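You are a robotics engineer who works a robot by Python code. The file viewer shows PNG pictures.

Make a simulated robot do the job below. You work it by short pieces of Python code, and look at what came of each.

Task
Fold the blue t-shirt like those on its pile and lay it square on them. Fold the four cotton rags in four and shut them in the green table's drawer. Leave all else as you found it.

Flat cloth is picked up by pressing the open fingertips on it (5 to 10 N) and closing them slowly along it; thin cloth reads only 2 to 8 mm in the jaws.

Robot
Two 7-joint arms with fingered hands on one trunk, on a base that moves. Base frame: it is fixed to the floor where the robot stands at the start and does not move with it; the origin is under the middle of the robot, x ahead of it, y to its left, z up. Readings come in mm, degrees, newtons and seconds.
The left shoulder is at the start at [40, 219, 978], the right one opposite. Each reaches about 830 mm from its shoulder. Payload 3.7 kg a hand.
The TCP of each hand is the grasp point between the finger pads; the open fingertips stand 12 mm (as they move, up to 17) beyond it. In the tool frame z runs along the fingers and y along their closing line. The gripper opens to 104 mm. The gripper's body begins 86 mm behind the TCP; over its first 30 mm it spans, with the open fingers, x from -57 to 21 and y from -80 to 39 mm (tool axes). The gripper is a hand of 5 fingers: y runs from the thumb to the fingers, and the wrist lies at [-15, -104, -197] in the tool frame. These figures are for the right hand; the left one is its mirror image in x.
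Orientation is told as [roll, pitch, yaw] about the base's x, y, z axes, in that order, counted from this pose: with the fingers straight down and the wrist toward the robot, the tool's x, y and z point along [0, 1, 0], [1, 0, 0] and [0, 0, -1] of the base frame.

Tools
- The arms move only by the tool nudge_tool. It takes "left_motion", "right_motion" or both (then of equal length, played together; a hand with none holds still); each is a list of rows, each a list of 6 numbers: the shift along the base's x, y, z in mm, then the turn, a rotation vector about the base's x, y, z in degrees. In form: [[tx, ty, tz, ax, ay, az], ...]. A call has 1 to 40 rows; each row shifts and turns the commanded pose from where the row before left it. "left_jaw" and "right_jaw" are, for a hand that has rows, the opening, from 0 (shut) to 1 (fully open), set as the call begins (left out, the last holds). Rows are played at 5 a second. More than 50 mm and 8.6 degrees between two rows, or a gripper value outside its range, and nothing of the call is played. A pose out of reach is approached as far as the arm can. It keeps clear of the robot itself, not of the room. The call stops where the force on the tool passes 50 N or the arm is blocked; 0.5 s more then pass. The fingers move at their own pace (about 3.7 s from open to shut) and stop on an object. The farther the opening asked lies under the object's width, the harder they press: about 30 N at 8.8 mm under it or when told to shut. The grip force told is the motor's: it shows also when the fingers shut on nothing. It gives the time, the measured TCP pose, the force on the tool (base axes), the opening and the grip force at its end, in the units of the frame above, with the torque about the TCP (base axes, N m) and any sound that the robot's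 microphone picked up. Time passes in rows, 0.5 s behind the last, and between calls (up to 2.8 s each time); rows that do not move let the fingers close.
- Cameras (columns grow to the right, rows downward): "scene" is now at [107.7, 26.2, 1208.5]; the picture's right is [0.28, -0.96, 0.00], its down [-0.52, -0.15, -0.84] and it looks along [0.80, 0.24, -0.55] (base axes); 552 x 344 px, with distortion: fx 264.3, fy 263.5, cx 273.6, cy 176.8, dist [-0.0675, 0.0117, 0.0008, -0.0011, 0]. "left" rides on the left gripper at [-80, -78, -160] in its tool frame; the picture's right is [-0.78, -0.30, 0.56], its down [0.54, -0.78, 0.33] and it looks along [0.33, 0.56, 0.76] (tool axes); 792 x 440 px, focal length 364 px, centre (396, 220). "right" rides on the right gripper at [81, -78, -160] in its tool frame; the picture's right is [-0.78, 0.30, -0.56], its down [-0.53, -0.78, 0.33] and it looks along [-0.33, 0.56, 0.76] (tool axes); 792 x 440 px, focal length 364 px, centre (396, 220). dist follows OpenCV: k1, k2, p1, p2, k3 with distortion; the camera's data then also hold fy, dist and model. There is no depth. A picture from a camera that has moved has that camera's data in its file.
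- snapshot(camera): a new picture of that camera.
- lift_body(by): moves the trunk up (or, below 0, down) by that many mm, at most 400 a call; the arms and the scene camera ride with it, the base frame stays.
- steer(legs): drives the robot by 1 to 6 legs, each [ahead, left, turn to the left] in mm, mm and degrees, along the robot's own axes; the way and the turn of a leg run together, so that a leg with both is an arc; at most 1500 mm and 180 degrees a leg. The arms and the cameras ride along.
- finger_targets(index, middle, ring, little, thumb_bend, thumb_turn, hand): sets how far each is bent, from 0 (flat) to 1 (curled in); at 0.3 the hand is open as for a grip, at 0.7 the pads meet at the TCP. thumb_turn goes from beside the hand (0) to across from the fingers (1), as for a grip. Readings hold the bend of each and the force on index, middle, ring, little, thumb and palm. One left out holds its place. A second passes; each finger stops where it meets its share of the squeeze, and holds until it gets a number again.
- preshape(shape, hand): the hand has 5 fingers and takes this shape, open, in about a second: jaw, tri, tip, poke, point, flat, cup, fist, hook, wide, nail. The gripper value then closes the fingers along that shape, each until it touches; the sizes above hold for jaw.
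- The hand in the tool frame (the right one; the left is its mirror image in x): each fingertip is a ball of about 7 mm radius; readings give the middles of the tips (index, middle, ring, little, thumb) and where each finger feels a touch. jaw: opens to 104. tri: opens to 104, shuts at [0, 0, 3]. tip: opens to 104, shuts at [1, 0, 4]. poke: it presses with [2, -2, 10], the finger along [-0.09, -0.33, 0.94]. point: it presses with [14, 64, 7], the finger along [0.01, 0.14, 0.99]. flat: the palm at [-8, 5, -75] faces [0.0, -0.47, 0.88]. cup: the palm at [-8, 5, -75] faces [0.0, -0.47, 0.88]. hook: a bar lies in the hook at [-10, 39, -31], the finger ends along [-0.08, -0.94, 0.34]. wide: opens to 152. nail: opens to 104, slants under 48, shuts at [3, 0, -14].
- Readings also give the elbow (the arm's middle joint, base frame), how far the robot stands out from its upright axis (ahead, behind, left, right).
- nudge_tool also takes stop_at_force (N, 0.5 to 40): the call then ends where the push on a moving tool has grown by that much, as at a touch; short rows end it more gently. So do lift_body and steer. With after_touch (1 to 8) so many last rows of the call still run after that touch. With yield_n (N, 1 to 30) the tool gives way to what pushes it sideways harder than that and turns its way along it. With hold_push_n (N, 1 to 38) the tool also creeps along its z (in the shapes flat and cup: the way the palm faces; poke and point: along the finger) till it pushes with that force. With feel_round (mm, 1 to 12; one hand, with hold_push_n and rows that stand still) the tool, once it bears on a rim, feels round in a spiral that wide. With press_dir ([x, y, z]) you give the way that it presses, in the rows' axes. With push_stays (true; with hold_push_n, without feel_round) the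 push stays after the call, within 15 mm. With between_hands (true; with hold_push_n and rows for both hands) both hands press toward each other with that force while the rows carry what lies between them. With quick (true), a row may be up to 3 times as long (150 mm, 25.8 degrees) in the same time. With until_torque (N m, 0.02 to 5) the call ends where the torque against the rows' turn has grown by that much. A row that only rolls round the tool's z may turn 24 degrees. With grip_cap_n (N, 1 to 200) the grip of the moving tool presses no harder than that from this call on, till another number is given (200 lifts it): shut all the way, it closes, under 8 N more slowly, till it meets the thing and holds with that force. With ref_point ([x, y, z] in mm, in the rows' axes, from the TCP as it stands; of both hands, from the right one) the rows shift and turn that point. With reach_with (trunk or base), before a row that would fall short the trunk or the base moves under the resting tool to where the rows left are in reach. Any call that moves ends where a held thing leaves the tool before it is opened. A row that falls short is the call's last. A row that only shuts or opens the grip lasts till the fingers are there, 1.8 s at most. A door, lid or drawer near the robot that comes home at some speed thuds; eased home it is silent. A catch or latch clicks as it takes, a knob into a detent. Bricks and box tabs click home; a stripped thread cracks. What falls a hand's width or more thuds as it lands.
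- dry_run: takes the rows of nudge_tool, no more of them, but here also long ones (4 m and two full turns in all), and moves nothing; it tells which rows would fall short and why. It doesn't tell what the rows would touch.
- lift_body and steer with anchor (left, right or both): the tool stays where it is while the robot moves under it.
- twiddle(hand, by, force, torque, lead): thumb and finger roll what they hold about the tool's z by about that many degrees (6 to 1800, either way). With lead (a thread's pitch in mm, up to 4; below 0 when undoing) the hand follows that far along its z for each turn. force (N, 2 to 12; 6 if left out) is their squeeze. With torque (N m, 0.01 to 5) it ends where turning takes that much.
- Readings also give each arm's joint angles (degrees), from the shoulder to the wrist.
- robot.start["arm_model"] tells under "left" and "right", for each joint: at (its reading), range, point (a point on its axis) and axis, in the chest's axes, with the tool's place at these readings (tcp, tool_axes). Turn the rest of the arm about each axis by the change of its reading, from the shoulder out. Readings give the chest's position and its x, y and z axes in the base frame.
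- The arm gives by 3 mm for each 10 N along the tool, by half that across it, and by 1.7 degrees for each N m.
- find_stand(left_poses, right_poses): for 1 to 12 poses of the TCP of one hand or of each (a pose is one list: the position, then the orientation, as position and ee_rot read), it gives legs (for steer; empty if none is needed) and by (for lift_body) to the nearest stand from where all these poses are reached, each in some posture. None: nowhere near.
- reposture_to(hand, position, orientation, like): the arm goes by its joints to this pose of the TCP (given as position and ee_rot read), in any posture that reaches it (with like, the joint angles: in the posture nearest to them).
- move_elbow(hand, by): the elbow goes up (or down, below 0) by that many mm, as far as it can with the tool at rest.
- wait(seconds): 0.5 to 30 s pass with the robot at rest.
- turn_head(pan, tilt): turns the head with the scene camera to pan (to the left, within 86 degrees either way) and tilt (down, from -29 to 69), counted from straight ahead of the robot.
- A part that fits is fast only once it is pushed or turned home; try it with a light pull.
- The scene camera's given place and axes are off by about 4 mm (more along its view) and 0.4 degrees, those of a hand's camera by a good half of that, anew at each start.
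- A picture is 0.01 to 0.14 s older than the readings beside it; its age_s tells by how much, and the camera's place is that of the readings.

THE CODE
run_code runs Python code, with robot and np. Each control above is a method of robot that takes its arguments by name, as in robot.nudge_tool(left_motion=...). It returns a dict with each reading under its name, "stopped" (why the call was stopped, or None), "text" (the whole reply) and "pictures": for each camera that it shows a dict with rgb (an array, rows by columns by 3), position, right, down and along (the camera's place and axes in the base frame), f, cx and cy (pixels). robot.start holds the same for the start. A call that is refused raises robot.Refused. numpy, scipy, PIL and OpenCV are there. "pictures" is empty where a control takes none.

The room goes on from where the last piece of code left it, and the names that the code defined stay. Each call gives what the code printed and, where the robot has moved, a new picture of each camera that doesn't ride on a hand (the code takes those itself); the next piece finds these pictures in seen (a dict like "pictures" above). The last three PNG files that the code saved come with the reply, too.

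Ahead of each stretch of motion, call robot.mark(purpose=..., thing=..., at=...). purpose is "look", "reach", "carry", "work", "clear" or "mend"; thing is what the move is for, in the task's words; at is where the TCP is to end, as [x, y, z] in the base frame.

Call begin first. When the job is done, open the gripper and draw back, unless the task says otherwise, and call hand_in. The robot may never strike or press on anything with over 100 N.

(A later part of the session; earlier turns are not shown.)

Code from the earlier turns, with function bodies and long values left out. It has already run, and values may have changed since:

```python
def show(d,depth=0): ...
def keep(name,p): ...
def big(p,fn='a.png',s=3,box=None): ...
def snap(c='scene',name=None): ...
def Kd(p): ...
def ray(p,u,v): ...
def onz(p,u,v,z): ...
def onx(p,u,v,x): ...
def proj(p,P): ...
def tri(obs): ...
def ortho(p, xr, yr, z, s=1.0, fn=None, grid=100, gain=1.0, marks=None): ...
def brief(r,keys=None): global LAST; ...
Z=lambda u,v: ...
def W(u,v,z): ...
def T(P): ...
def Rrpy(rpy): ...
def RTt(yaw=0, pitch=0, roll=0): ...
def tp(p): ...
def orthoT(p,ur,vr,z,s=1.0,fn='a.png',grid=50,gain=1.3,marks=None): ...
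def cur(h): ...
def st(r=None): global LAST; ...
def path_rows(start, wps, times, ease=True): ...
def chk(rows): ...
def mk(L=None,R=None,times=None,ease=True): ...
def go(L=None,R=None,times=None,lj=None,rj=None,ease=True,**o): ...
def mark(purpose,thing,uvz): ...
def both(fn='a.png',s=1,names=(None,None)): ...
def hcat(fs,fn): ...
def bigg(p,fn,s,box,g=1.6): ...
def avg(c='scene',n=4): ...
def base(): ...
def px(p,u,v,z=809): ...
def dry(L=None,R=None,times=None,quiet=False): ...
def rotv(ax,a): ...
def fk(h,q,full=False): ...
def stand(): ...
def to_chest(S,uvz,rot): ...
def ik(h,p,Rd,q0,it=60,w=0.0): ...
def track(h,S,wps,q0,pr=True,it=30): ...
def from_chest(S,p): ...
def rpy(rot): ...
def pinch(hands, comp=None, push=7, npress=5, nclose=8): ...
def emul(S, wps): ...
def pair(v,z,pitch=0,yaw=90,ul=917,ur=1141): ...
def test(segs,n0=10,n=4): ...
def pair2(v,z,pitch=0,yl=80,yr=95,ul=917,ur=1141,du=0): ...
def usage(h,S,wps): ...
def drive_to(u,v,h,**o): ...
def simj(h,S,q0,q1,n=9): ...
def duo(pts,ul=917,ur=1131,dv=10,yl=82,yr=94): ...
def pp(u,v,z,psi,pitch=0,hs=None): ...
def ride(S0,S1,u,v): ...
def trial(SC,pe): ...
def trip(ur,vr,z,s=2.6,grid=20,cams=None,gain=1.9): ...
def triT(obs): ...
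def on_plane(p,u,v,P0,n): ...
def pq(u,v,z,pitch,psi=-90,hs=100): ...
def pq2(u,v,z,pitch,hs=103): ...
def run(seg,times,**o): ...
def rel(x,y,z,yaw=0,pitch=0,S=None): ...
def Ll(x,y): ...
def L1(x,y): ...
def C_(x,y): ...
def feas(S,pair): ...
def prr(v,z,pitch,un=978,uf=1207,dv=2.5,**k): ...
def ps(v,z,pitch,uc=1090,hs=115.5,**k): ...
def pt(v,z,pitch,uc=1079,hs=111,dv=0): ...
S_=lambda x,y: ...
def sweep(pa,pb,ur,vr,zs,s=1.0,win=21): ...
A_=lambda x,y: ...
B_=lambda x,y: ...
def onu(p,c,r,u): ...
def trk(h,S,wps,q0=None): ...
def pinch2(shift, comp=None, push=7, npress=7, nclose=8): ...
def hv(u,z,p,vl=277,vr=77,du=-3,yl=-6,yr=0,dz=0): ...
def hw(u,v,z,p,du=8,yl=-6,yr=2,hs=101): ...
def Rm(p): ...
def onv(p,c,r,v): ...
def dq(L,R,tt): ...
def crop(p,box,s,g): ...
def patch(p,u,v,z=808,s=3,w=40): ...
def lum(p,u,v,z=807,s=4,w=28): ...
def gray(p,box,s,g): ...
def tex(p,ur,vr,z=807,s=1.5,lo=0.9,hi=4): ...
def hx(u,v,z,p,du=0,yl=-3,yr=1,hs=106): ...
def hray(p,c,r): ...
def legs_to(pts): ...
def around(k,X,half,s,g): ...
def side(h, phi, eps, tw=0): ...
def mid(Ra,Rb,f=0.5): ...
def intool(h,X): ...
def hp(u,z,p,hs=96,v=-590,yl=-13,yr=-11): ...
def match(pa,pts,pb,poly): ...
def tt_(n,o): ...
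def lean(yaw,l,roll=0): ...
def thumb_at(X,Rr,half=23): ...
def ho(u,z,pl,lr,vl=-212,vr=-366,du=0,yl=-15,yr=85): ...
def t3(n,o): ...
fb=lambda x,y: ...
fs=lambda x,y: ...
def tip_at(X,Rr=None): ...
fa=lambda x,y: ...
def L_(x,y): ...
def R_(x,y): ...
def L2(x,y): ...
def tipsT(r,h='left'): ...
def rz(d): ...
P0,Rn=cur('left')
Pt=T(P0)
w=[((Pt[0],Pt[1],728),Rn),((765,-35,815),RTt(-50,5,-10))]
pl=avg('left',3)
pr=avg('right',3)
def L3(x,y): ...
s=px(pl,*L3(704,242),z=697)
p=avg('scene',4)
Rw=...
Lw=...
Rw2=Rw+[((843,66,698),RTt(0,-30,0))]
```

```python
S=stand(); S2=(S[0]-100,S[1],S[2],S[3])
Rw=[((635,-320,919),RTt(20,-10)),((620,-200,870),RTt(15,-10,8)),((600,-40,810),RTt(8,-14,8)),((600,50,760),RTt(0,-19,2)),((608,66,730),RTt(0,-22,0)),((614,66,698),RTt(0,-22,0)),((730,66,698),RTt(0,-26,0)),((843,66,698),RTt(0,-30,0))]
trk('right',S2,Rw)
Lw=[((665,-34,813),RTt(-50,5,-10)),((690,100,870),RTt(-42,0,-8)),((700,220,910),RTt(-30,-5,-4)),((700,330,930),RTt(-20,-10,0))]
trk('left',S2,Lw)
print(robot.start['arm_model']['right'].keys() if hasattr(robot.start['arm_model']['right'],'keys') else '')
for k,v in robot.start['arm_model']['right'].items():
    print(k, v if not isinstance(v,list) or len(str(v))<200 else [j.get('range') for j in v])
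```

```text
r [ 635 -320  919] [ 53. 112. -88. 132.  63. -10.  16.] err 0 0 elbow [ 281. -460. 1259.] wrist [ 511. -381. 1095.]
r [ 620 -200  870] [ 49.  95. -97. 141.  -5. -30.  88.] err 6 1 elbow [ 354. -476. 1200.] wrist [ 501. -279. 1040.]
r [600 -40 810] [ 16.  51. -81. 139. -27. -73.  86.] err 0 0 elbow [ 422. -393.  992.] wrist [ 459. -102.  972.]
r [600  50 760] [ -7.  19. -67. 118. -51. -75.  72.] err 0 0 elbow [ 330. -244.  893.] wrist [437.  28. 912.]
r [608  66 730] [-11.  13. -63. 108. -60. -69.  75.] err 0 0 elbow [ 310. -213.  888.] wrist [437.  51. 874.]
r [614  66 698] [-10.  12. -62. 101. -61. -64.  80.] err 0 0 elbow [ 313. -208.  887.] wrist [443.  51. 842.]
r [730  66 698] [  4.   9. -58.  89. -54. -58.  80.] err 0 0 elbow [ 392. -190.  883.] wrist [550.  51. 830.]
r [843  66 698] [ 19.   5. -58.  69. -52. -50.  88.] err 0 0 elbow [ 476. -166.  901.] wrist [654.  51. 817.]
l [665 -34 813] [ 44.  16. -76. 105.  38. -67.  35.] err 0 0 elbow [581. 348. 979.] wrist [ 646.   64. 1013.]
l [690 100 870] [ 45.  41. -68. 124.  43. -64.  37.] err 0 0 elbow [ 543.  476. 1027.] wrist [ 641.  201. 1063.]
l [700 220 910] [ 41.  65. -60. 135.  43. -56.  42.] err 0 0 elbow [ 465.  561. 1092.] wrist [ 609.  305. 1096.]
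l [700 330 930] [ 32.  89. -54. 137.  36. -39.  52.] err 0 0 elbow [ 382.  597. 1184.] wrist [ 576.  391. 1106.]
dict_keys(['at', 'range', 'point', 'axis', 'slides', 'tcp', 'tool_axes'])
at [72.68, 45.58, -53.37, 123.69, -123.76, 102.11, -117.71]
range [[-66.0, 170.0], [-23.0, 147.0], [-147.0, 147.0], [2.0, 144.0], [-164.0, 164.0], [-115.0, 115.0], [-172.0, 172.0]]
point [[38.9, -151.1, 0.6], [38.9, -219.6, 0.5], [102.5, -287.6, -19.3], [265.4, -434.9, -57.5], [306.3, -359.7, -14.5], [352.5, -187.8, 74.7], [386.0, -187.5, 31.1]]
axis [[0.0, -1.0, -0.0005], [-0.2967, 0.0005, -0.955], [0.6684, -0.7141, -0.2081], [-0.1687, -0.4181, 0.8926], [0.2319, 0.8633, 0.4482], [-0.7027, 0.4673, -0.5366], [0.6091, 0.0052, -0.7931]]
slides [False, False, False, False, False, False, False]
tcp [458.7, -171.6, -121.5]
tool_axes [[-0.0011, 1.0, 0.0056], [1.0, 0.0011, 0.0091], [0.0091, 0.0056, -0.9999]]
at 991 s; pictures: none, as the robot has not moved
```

```python
mark('reach',"green table's drawer",(614,66,698))
r=drive_to(281,61,0.1)
Rw=[((612,-200,850),RTt(15,-10,8)),((598,-40,795),RTt(8,-14,8)),((598,50,765),RTt(0,-19,2)),((604,66,742),RTt(0,-22,0))]
Lw=[((650,90,850),RTt(-42,0,-8)),((665,200,880),RTt(-30,-5,-4)),((670,290,895),RTt(-22,-10,0)),((670,330,900),RTt(-20,-10,0))]
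print(dq(Lw,Rw,[5,10,14,17]))
print(dq(None,Rw+[((614,66,698),RTt(0,-22,0)),((843,66,698),RTt(0,-30,0))],[5,10,14,17,21,33]))
p=avg('scene',4)
orthoT(p,(560,900),(-200,320),707,2.2,'o.png',grid=20,gain=1.6)
```

```text
leg [-140.5    0.4    0. ]
t=993.1 stopped=None base(u,v,h)=[279.  59.],0.0 chestz=1196.9
  left: [619.3 -35.8 813.4] rot [-10.    5.1 -50.2] F [-0.3, 0.2, -0.2] w 8.0 g 0.0 ff [0.1, 0.0, 0.0, 0.0, 0.0, 0.0] elbow [528. 345. 969.]
  right: [ 589.5 -320.7  919.9] rot [  0.1 -10.1  19.7] F [0.5, 1.0, -0.2] w 0.0 g 2.9 ff [0.0, 0.0, 0.0, 0.0, 0.0, 0.0] elbow [ 222. -456. 1242.]
every row is in reach
right hand would fall short: row 32, 33 (row 32: the arm would meet the other arm; short by 8.0 mm and 0.0 degrees; the last pose is in reach with the
at 993 s; pictures: scene, o.png
```

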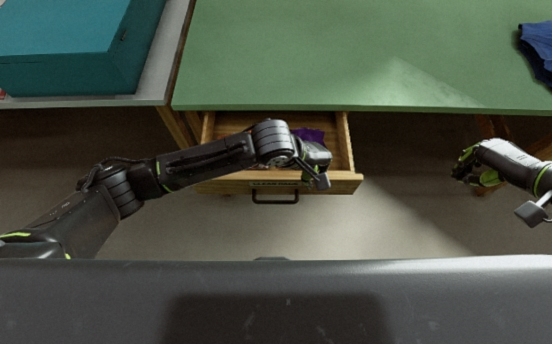

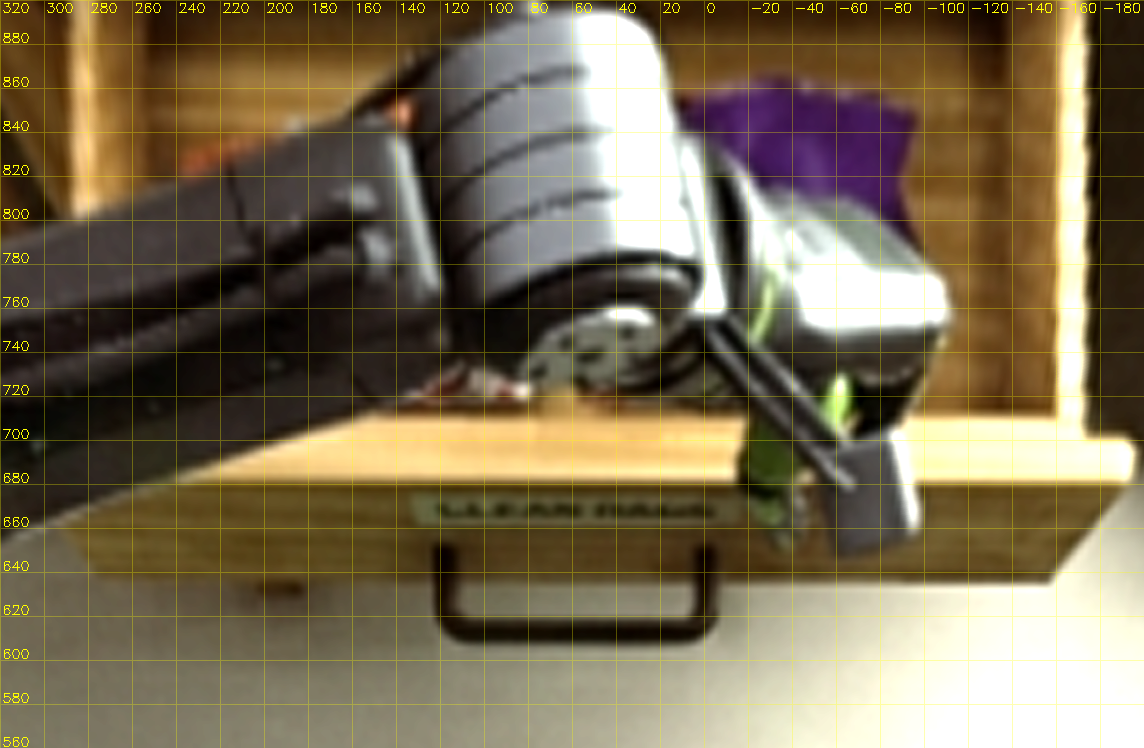

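```python
r=go(Lw,Rw,[5,10,14,17],lj=1.0,rj=0.24)
print(np.round(tipsT(r,'right'),1))
pr=avg('right',3); bigg(pr,'r.png',1.5,(0,0,792,440),1.6)
p=avg('scene',4)
orthoT(p,(560,900),(-200,320),707,2.2,'o.png',grid=20,gain=1.6)
```

```text
t=997.5 stopped=None base(u,v,h)=[279.  59.],0.0 chestz=1197.2
  left: [670.5 329.9 899. ] rot [ -0.4  -9.9 -20.2] F [-0.3, 0.2, -0.2] w 98.8 g 0.1 ff [0.0, 0.0, 0.0, 0.0, 0.0, 0.0] elbow [ 350.  595. 1152.]
  right: [605.   65.8 742.2] rot [  0.1 -21.9   0. ] F [-0.1, 0.9, -0.1] w 23.2 g 0.0 ff [0.0, 0.0, 0.0, 0.1, 0.0, 0.0] elbow [ 516. -223.  960.]
  >> left joints allow a turn about the tool's z of: [10.0, -120.0]
  >> right joints allow a turn about the tool's z of: [70.0, -120.0]
[[624.   71.8 745.4]
 [624.7  54.2 745.7]
 [623.8  38.4 749.9]
 [621.3  22.4 761.9]
 [587.2  65.6 731.1]]
at 998 s; pictures: scene, r.png, o.png
```

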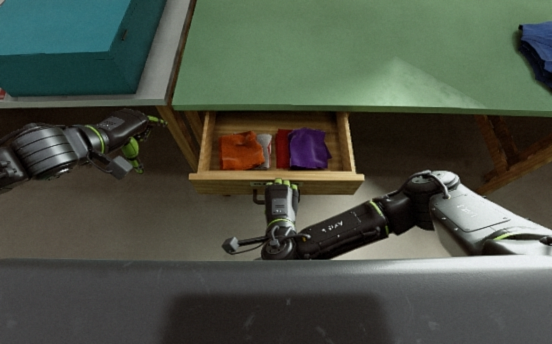

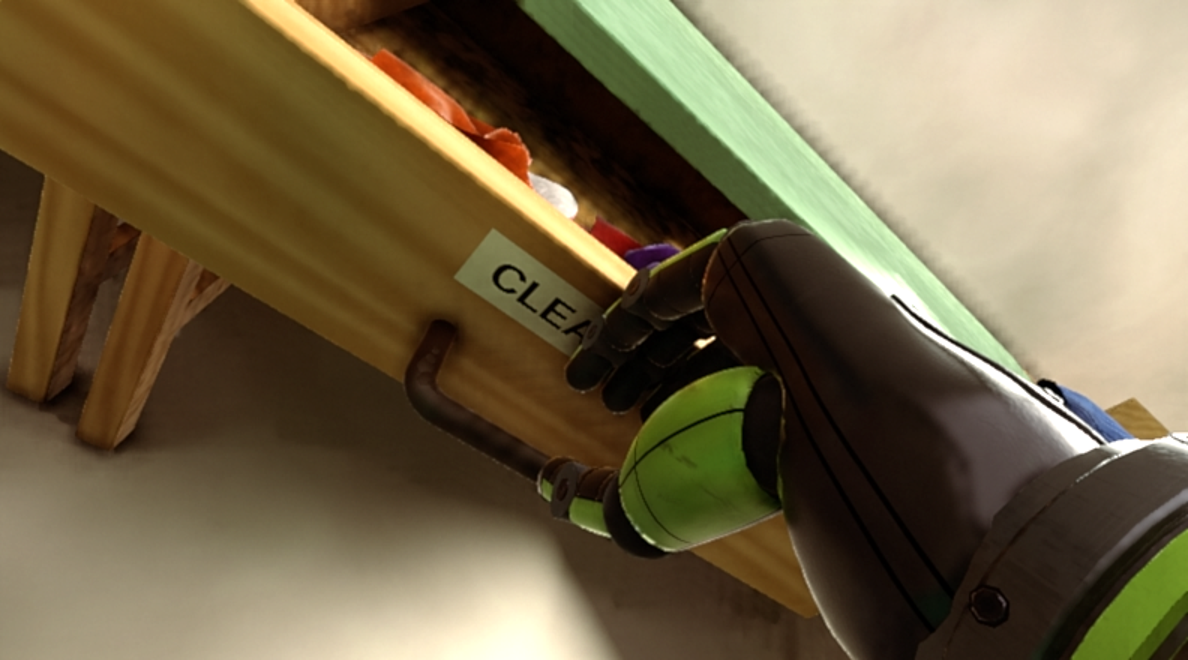

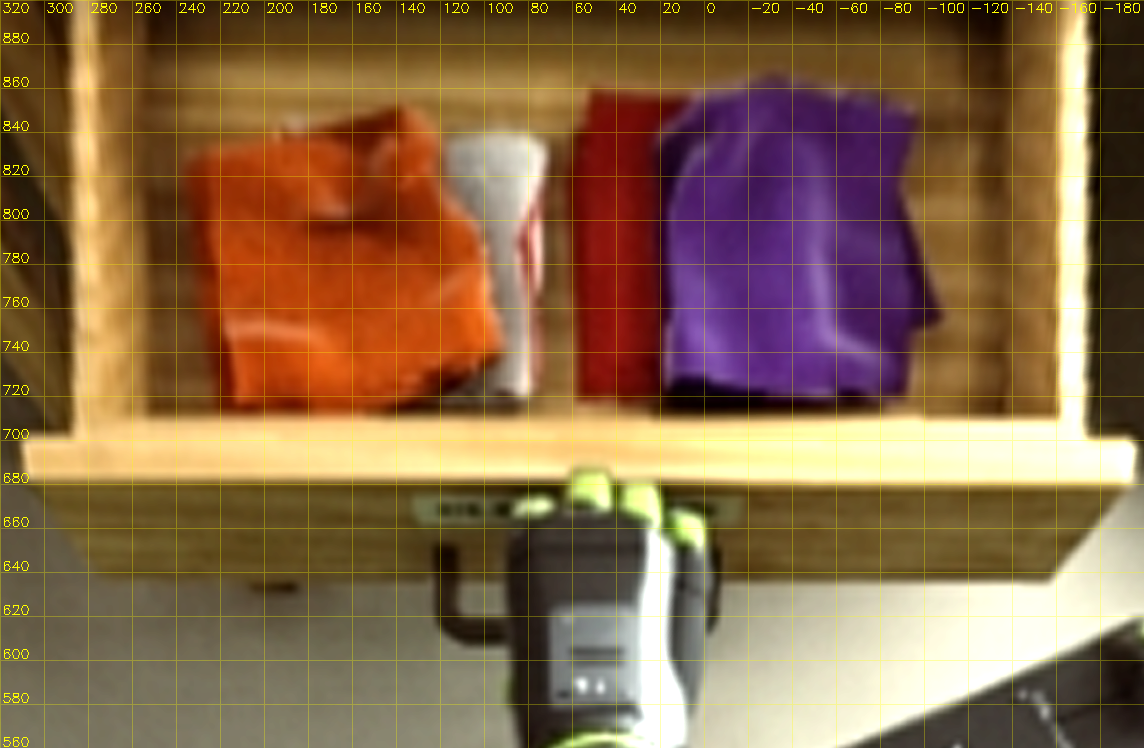

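```python
r=go(None,[((610,68,720),RTt(0,-22,0)),((612,68,698),RTt(0,-22,0))],[3,6],stop_at_force=6)
print(np.round(tipsT(r,'right'),1))
pr=avg('right',3); bigg(pr,'r.png',2.5,(200,100,600,440),1.8)
print(dq(None,[((843,68,698),RTt(0,-30,0))],[14]))
```

```text
t=999.8 stopped=None base(u,v,h)=[279.  59.],0.0 chestz=1196.6
  left: [670.2 330.2 899.4] rot [ -0.3  -9.9 -20.2] F [-0.2, 0.2, -0.4] w 98.8 g 0.0 ff [0.0, 0.0, 0.0, 0.0, 0.0, 0.0] elbow [ 350.  595. 1152.]
  right: [609.2  68.9 698.1] rot [  0.1 -22.2   0.1] F [-3.7, 1.6, 0.4] w 23.6 g 0.0 ff [0.0, 3.6, 0.0, 0.0, 0.0, 0.0] elbow [ 507. -213.  948.]
  >> right joints allow a turn about the tool's z of: [80.0, -120.0]
[[628.1  74.9 701.4]
 [628.1  58.1 701.3]
 [628.   41.5 705.9]
 [625.4  25.6 717.9]
 [591.4  68.6 686.9]]
every row is in reach
at 1000 s; pictures: scene, r.png
```

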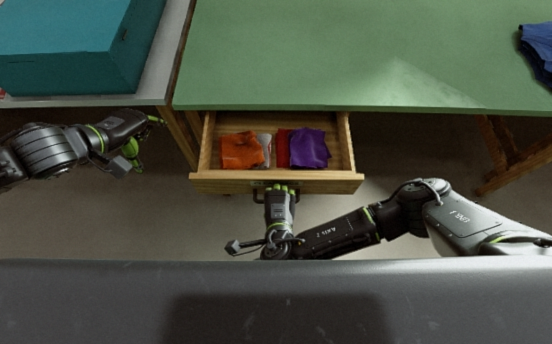

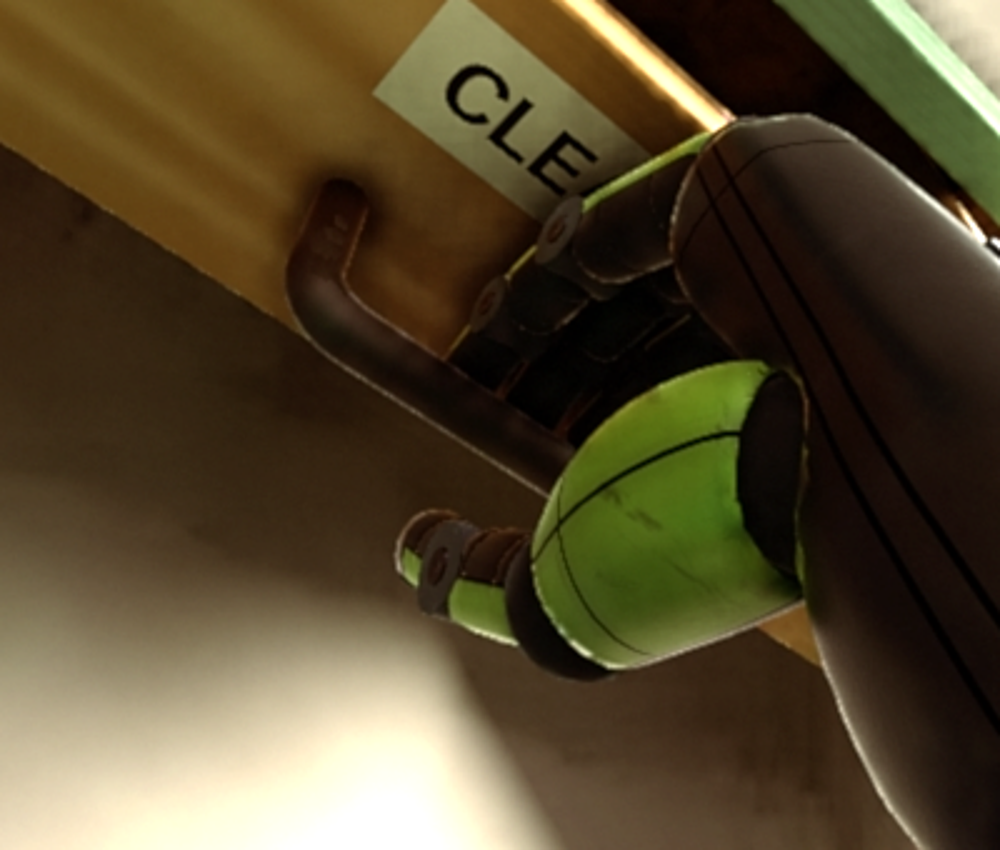

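```python
mark('work',"green table's drawer",(838,68,698))
w=[((816,68,698),RTt(0,-24,0))]
print(dq(None,w+[((846,68,698),RTt(0,-24,0))],[15,20]))
r=go(None,w,[15])
print(r['text'][-300:])
if r['stopped'] is None and abs(r['right_ft_force'][0])<12:
    r=go(None,[((848,68,698),RTt(0,-24,0))],[10],ease=False,stop_at_force=7)
    print(r['text'][-400:])
pr=avg('right',3); bigg(pr,'r.png',1.5,(0,0,792,440),1.6)
pl=avg('left',3); bigg(pl,'l.png',1.5,(0,0,792,440),1.6)
```

```text
every row is in reach
t=1003.1 stopped=None base(u,v,h)=[279.  59.],0.0 chestz=1196.7
  left: [671.  329.9 899.2] rot [ -0.4  -9.9 -20.2] F [-0.4, 0.3, -0.4] w 98.8 g 0.1 ff [0.0, 0.0, 0.1, 0.0, 0.1, 0.0] elbow [ 350.  595. 1152.]
  right: [816.9  68.3 697.1] rot [ -0.5 -23.8  -0.1] F [-4.3, 0.5, -1.2] w 23.2 g 0.1 ff [0.0, 3.9, 0.0, 0.0, 0.1, 0.0] elbow [ 560. -181.  994.]
  >> right joints allow a turn about the tool's z of: [60.0, -150.0]
f: [60.0, -150.0]
trunk travel left (down, up): [-434.0, 37.0]
robot x, y, heading: [273.8, 79.5, 4.2]
stands out: [580.0, 320.0, 600.0, 320.0]
chest position: [272.6, 85.4, 1196.7]
chest axes: [[0.9972, 0.0747, -0.0012], [-0.0747, 0.9972, -0.0017], [0.0011, 0.0018, 1.0]]
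head pan, tilt: [0.0, 64.1]
t=1005.4 stopped=stopped in row 9 (right hand): the force on the tool changed by as much as was asked; the commanded pose now lies on the row's line, as far along as the tool got base(u,v,h)=[279.  59.],0.0 chestz=1196.7
  left: [670.9 330.  899.3] rot [ -0.4  -9.9 -20.2] F [-0.3, 0.0, -0.4] w 98.8 g 0.0 ff [0.0, 0.1, 0.0, 0.0, 0.0, 0.0] elbow [ 350.  595. 1152.]
  right: [834.5  68.1 697.2] rot [  0.  -24.1  -0.4] F [-4.1, 0.3, -0.3] w 24.0 g 0.1 ff [0.1, 4.1, 0.0, 0.0, 0.0, 0.1] elbow [ 561. -173.  994.]
  >> right joints allow a turn about the tool's z of: [60.0, -130.0]
  >> heard: thud
  >> stopped in row 9 (right hand): the force on the tool changed by as much as was asked; the commanded pose now lies on the row's line, as far along as the tool got
, heading: [273.8, 79.4, 4.2]
stands out: [600.0, 320.0, 600.0, 310.0]
chest position: [272.4, 85.3, 1196.7]
chest axes: [[0.9972, 0.0747, -0.001], [-0.0747, 0.9972, -0.0017], [0.0008, 0.0017, 1.0]]
head pan, tilt: [0.0, 64.1]
heard: thud
stopped in row 9 (right hand): the force on the tool changed by as much as was asked; the commanded pose now lies on the row's line, as far along as the tool got
at 1005 s; pictures: scene, r.png, l.png
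```

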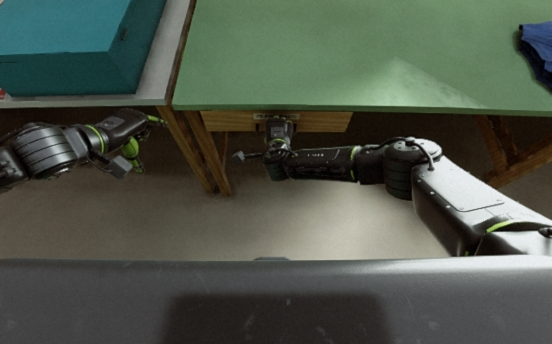

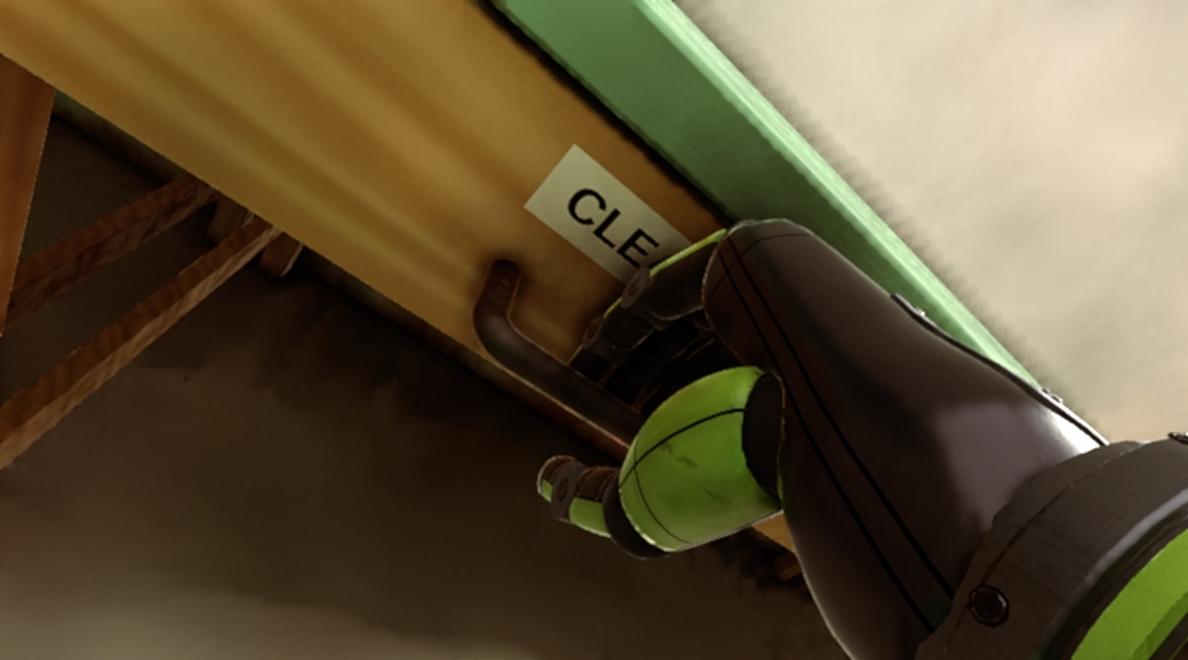

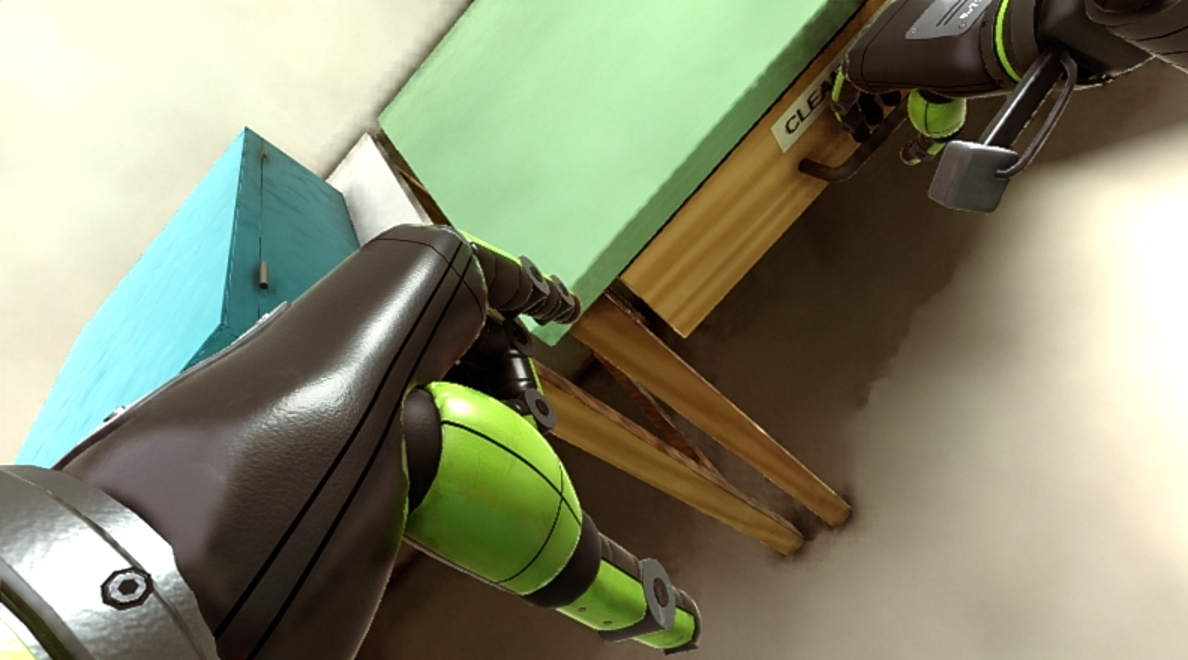

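```python
mark('clear',"green table's drawer",(660,-200,860))
w=[((835.5,68,728),RTt(0,-28,0)),((805,64,752),RTt(0,-27,0))]
print(dq(None,w,[4,7]))
r=go(None,w,[4,7])
w=[((730,-50,810),RTt(8,-20,0)),((660,-200,860),RTt(18,-12,0))]
print(dq(None,w,[5,12]))
r=go(None,w,[5,12],rj=1.0)
p=avg('scene',4)
bigg(p,'s.png',5,(150,60,400,180),1.6)
orthoT(p,(780,960),(-220,340),707,2.2,'o.png',grid=20,gain=1.8)
pl=avg('left',3); bigg(pl,'l.png',3,(330,0,700,300),1.6)
```

```text
every row is in reach
t=1007.3 stopped=None base(u,v,h)=[279.  59.],0.0 chestz=1196.7
  left: [671.  330.1 899. ] rot [ -0.4  -9.9 -20.2] F [0.1, 0.5, -0.3] w 98.8 g 0.1 ff [0.0, 0.0, 0.1, 0.1, 0.0, 0.0] elbow [ 350.  595. 1152.]
  right: [807.4  62.7 752.9] rot [  0.1 -27.    0.4] F [-0.4, 1.0, -0.9] w 23.2 g 0.0 ff [0.1, 0.1, 0.0, 0.1, 0.0, 0.0] elbow [ 568. -213. 1010.]
  >> right joints allow a turn about the tool's z of: [100.0, -350.0]
every row is in reach
t=1010.6 stopped=None base(u,v,h)=[279.  59.],0.0 chestz=1196.1
  left: [670.4 329.  899.7] rot [ -0.3  -9.9 -20.2] F [-0.3, 0.1, -0.3] w 98.8 g 0.0 ff [0.0, 0.1, 0.0, 0.0, 0.1, 0.1] elbow [ 350.  595. 1152.]
  right: [ 659.1 -198.9  860.6] rot [  0.1 -11.8  18.2] F [0.2, 1.2, 0.1] w 96.8 g 0.0 ff [0.1, 0.0, 0.0, 0.0, 0.0, 0.0] elbow [ 376. -468. 1172.]
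  >> right joints allow a turn about the tool's z of: [110.0, -20.0]
at 1012 s; pictures: scene, s.png, o.png, l.png
```

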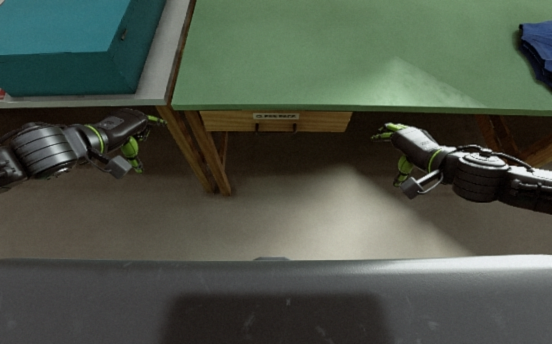

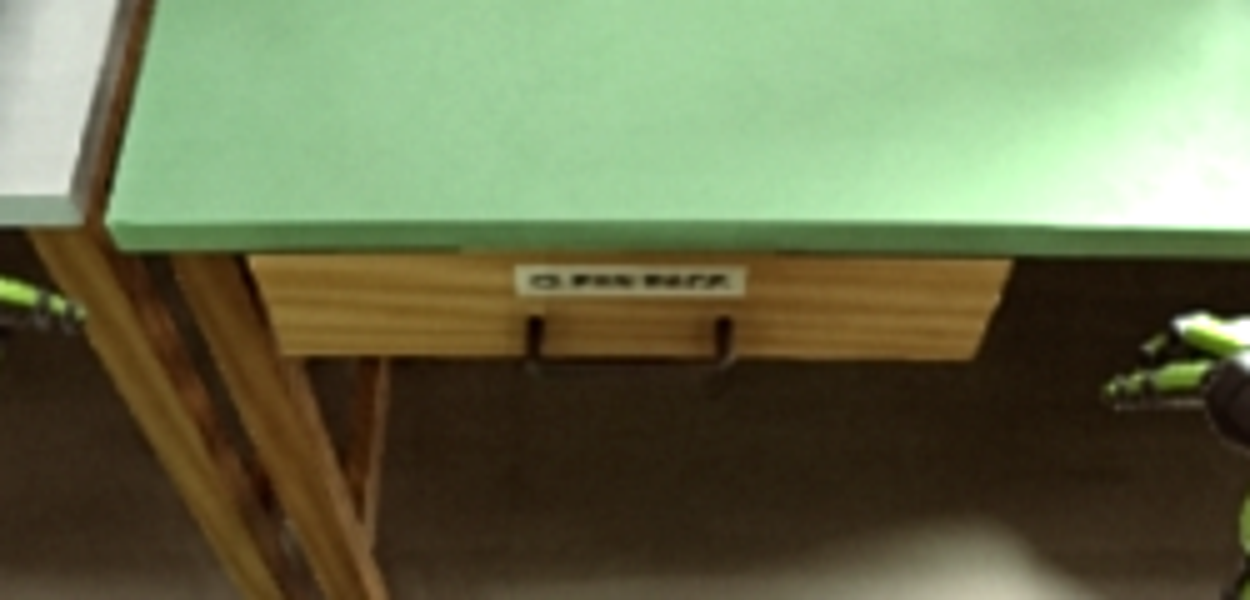

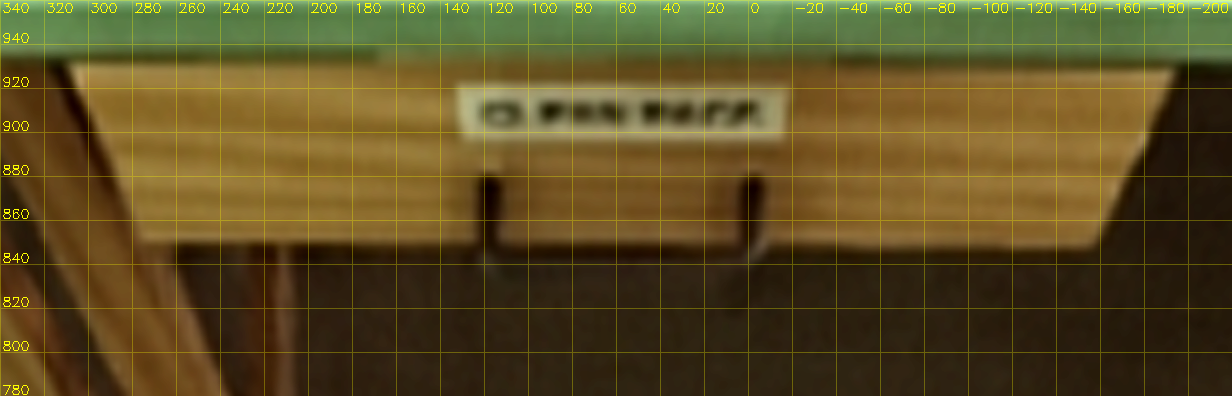

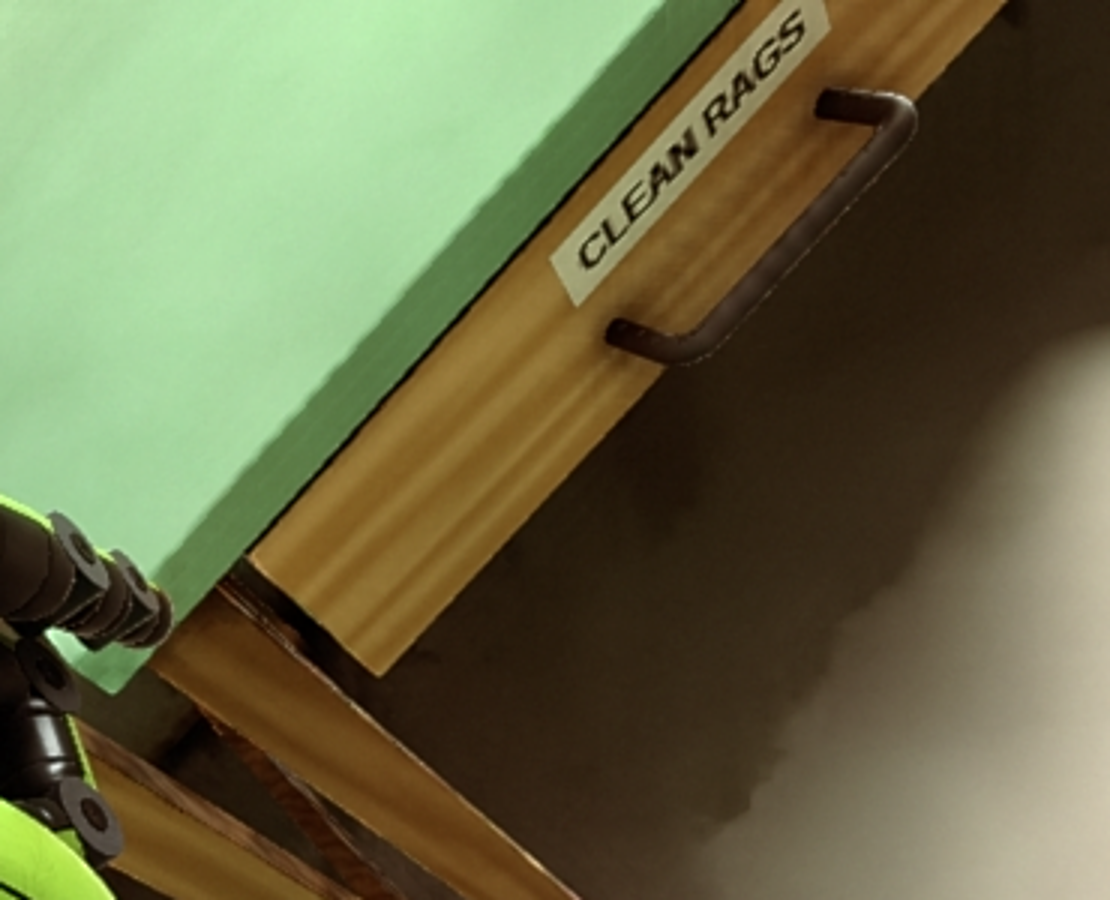

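```python
robot.mark(purpose='look',thing='blue t-shirt on its pile',at=[float(x) for x in cur('right')[0]])
r=robot.turn_head(pan=-42,tilt=32)
p=avg('scene',5)
bigg(p,'s.png',2.5,(0,0,552,344),1.4)
orthoT(p,(860,1320),(-1250,-680),860,2,'o.png',grid=50,gain=1.6)
```

```text
at 1014 s; pictures: scene, s.png, o.png
```

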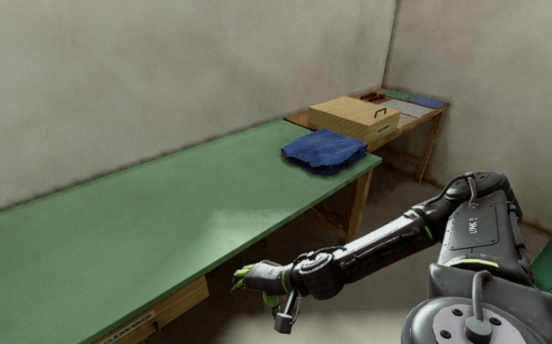

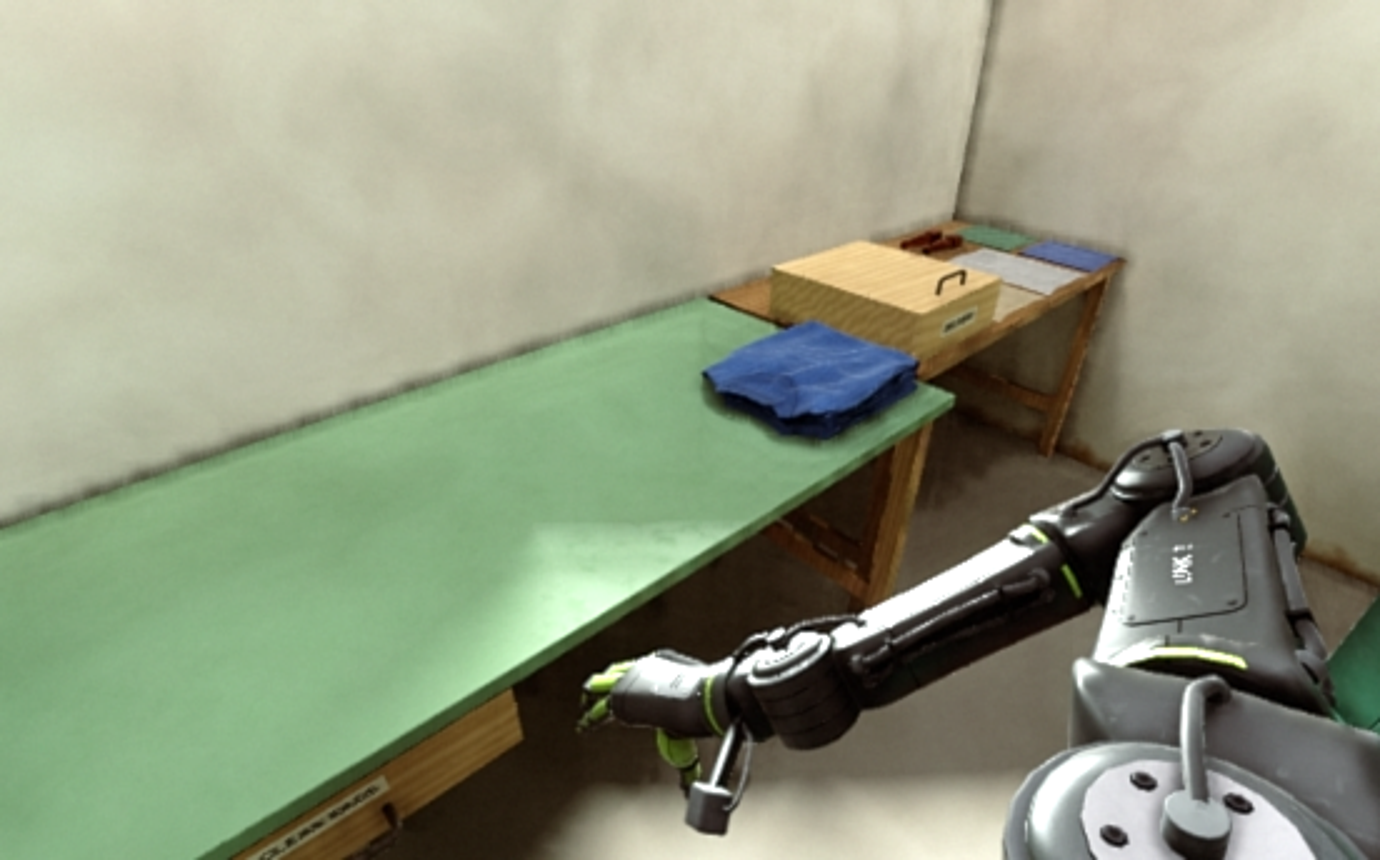

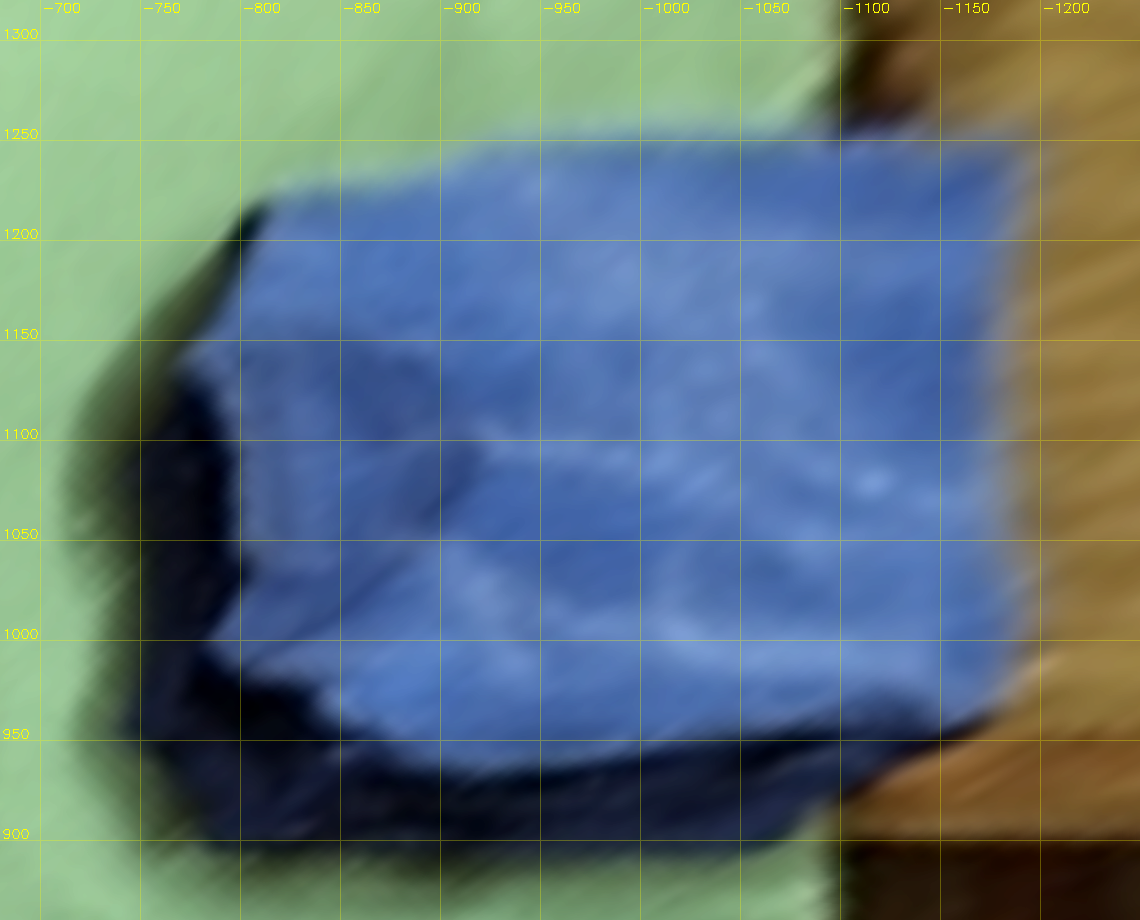

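Request:
hand_in()

```text
Handed in.
```

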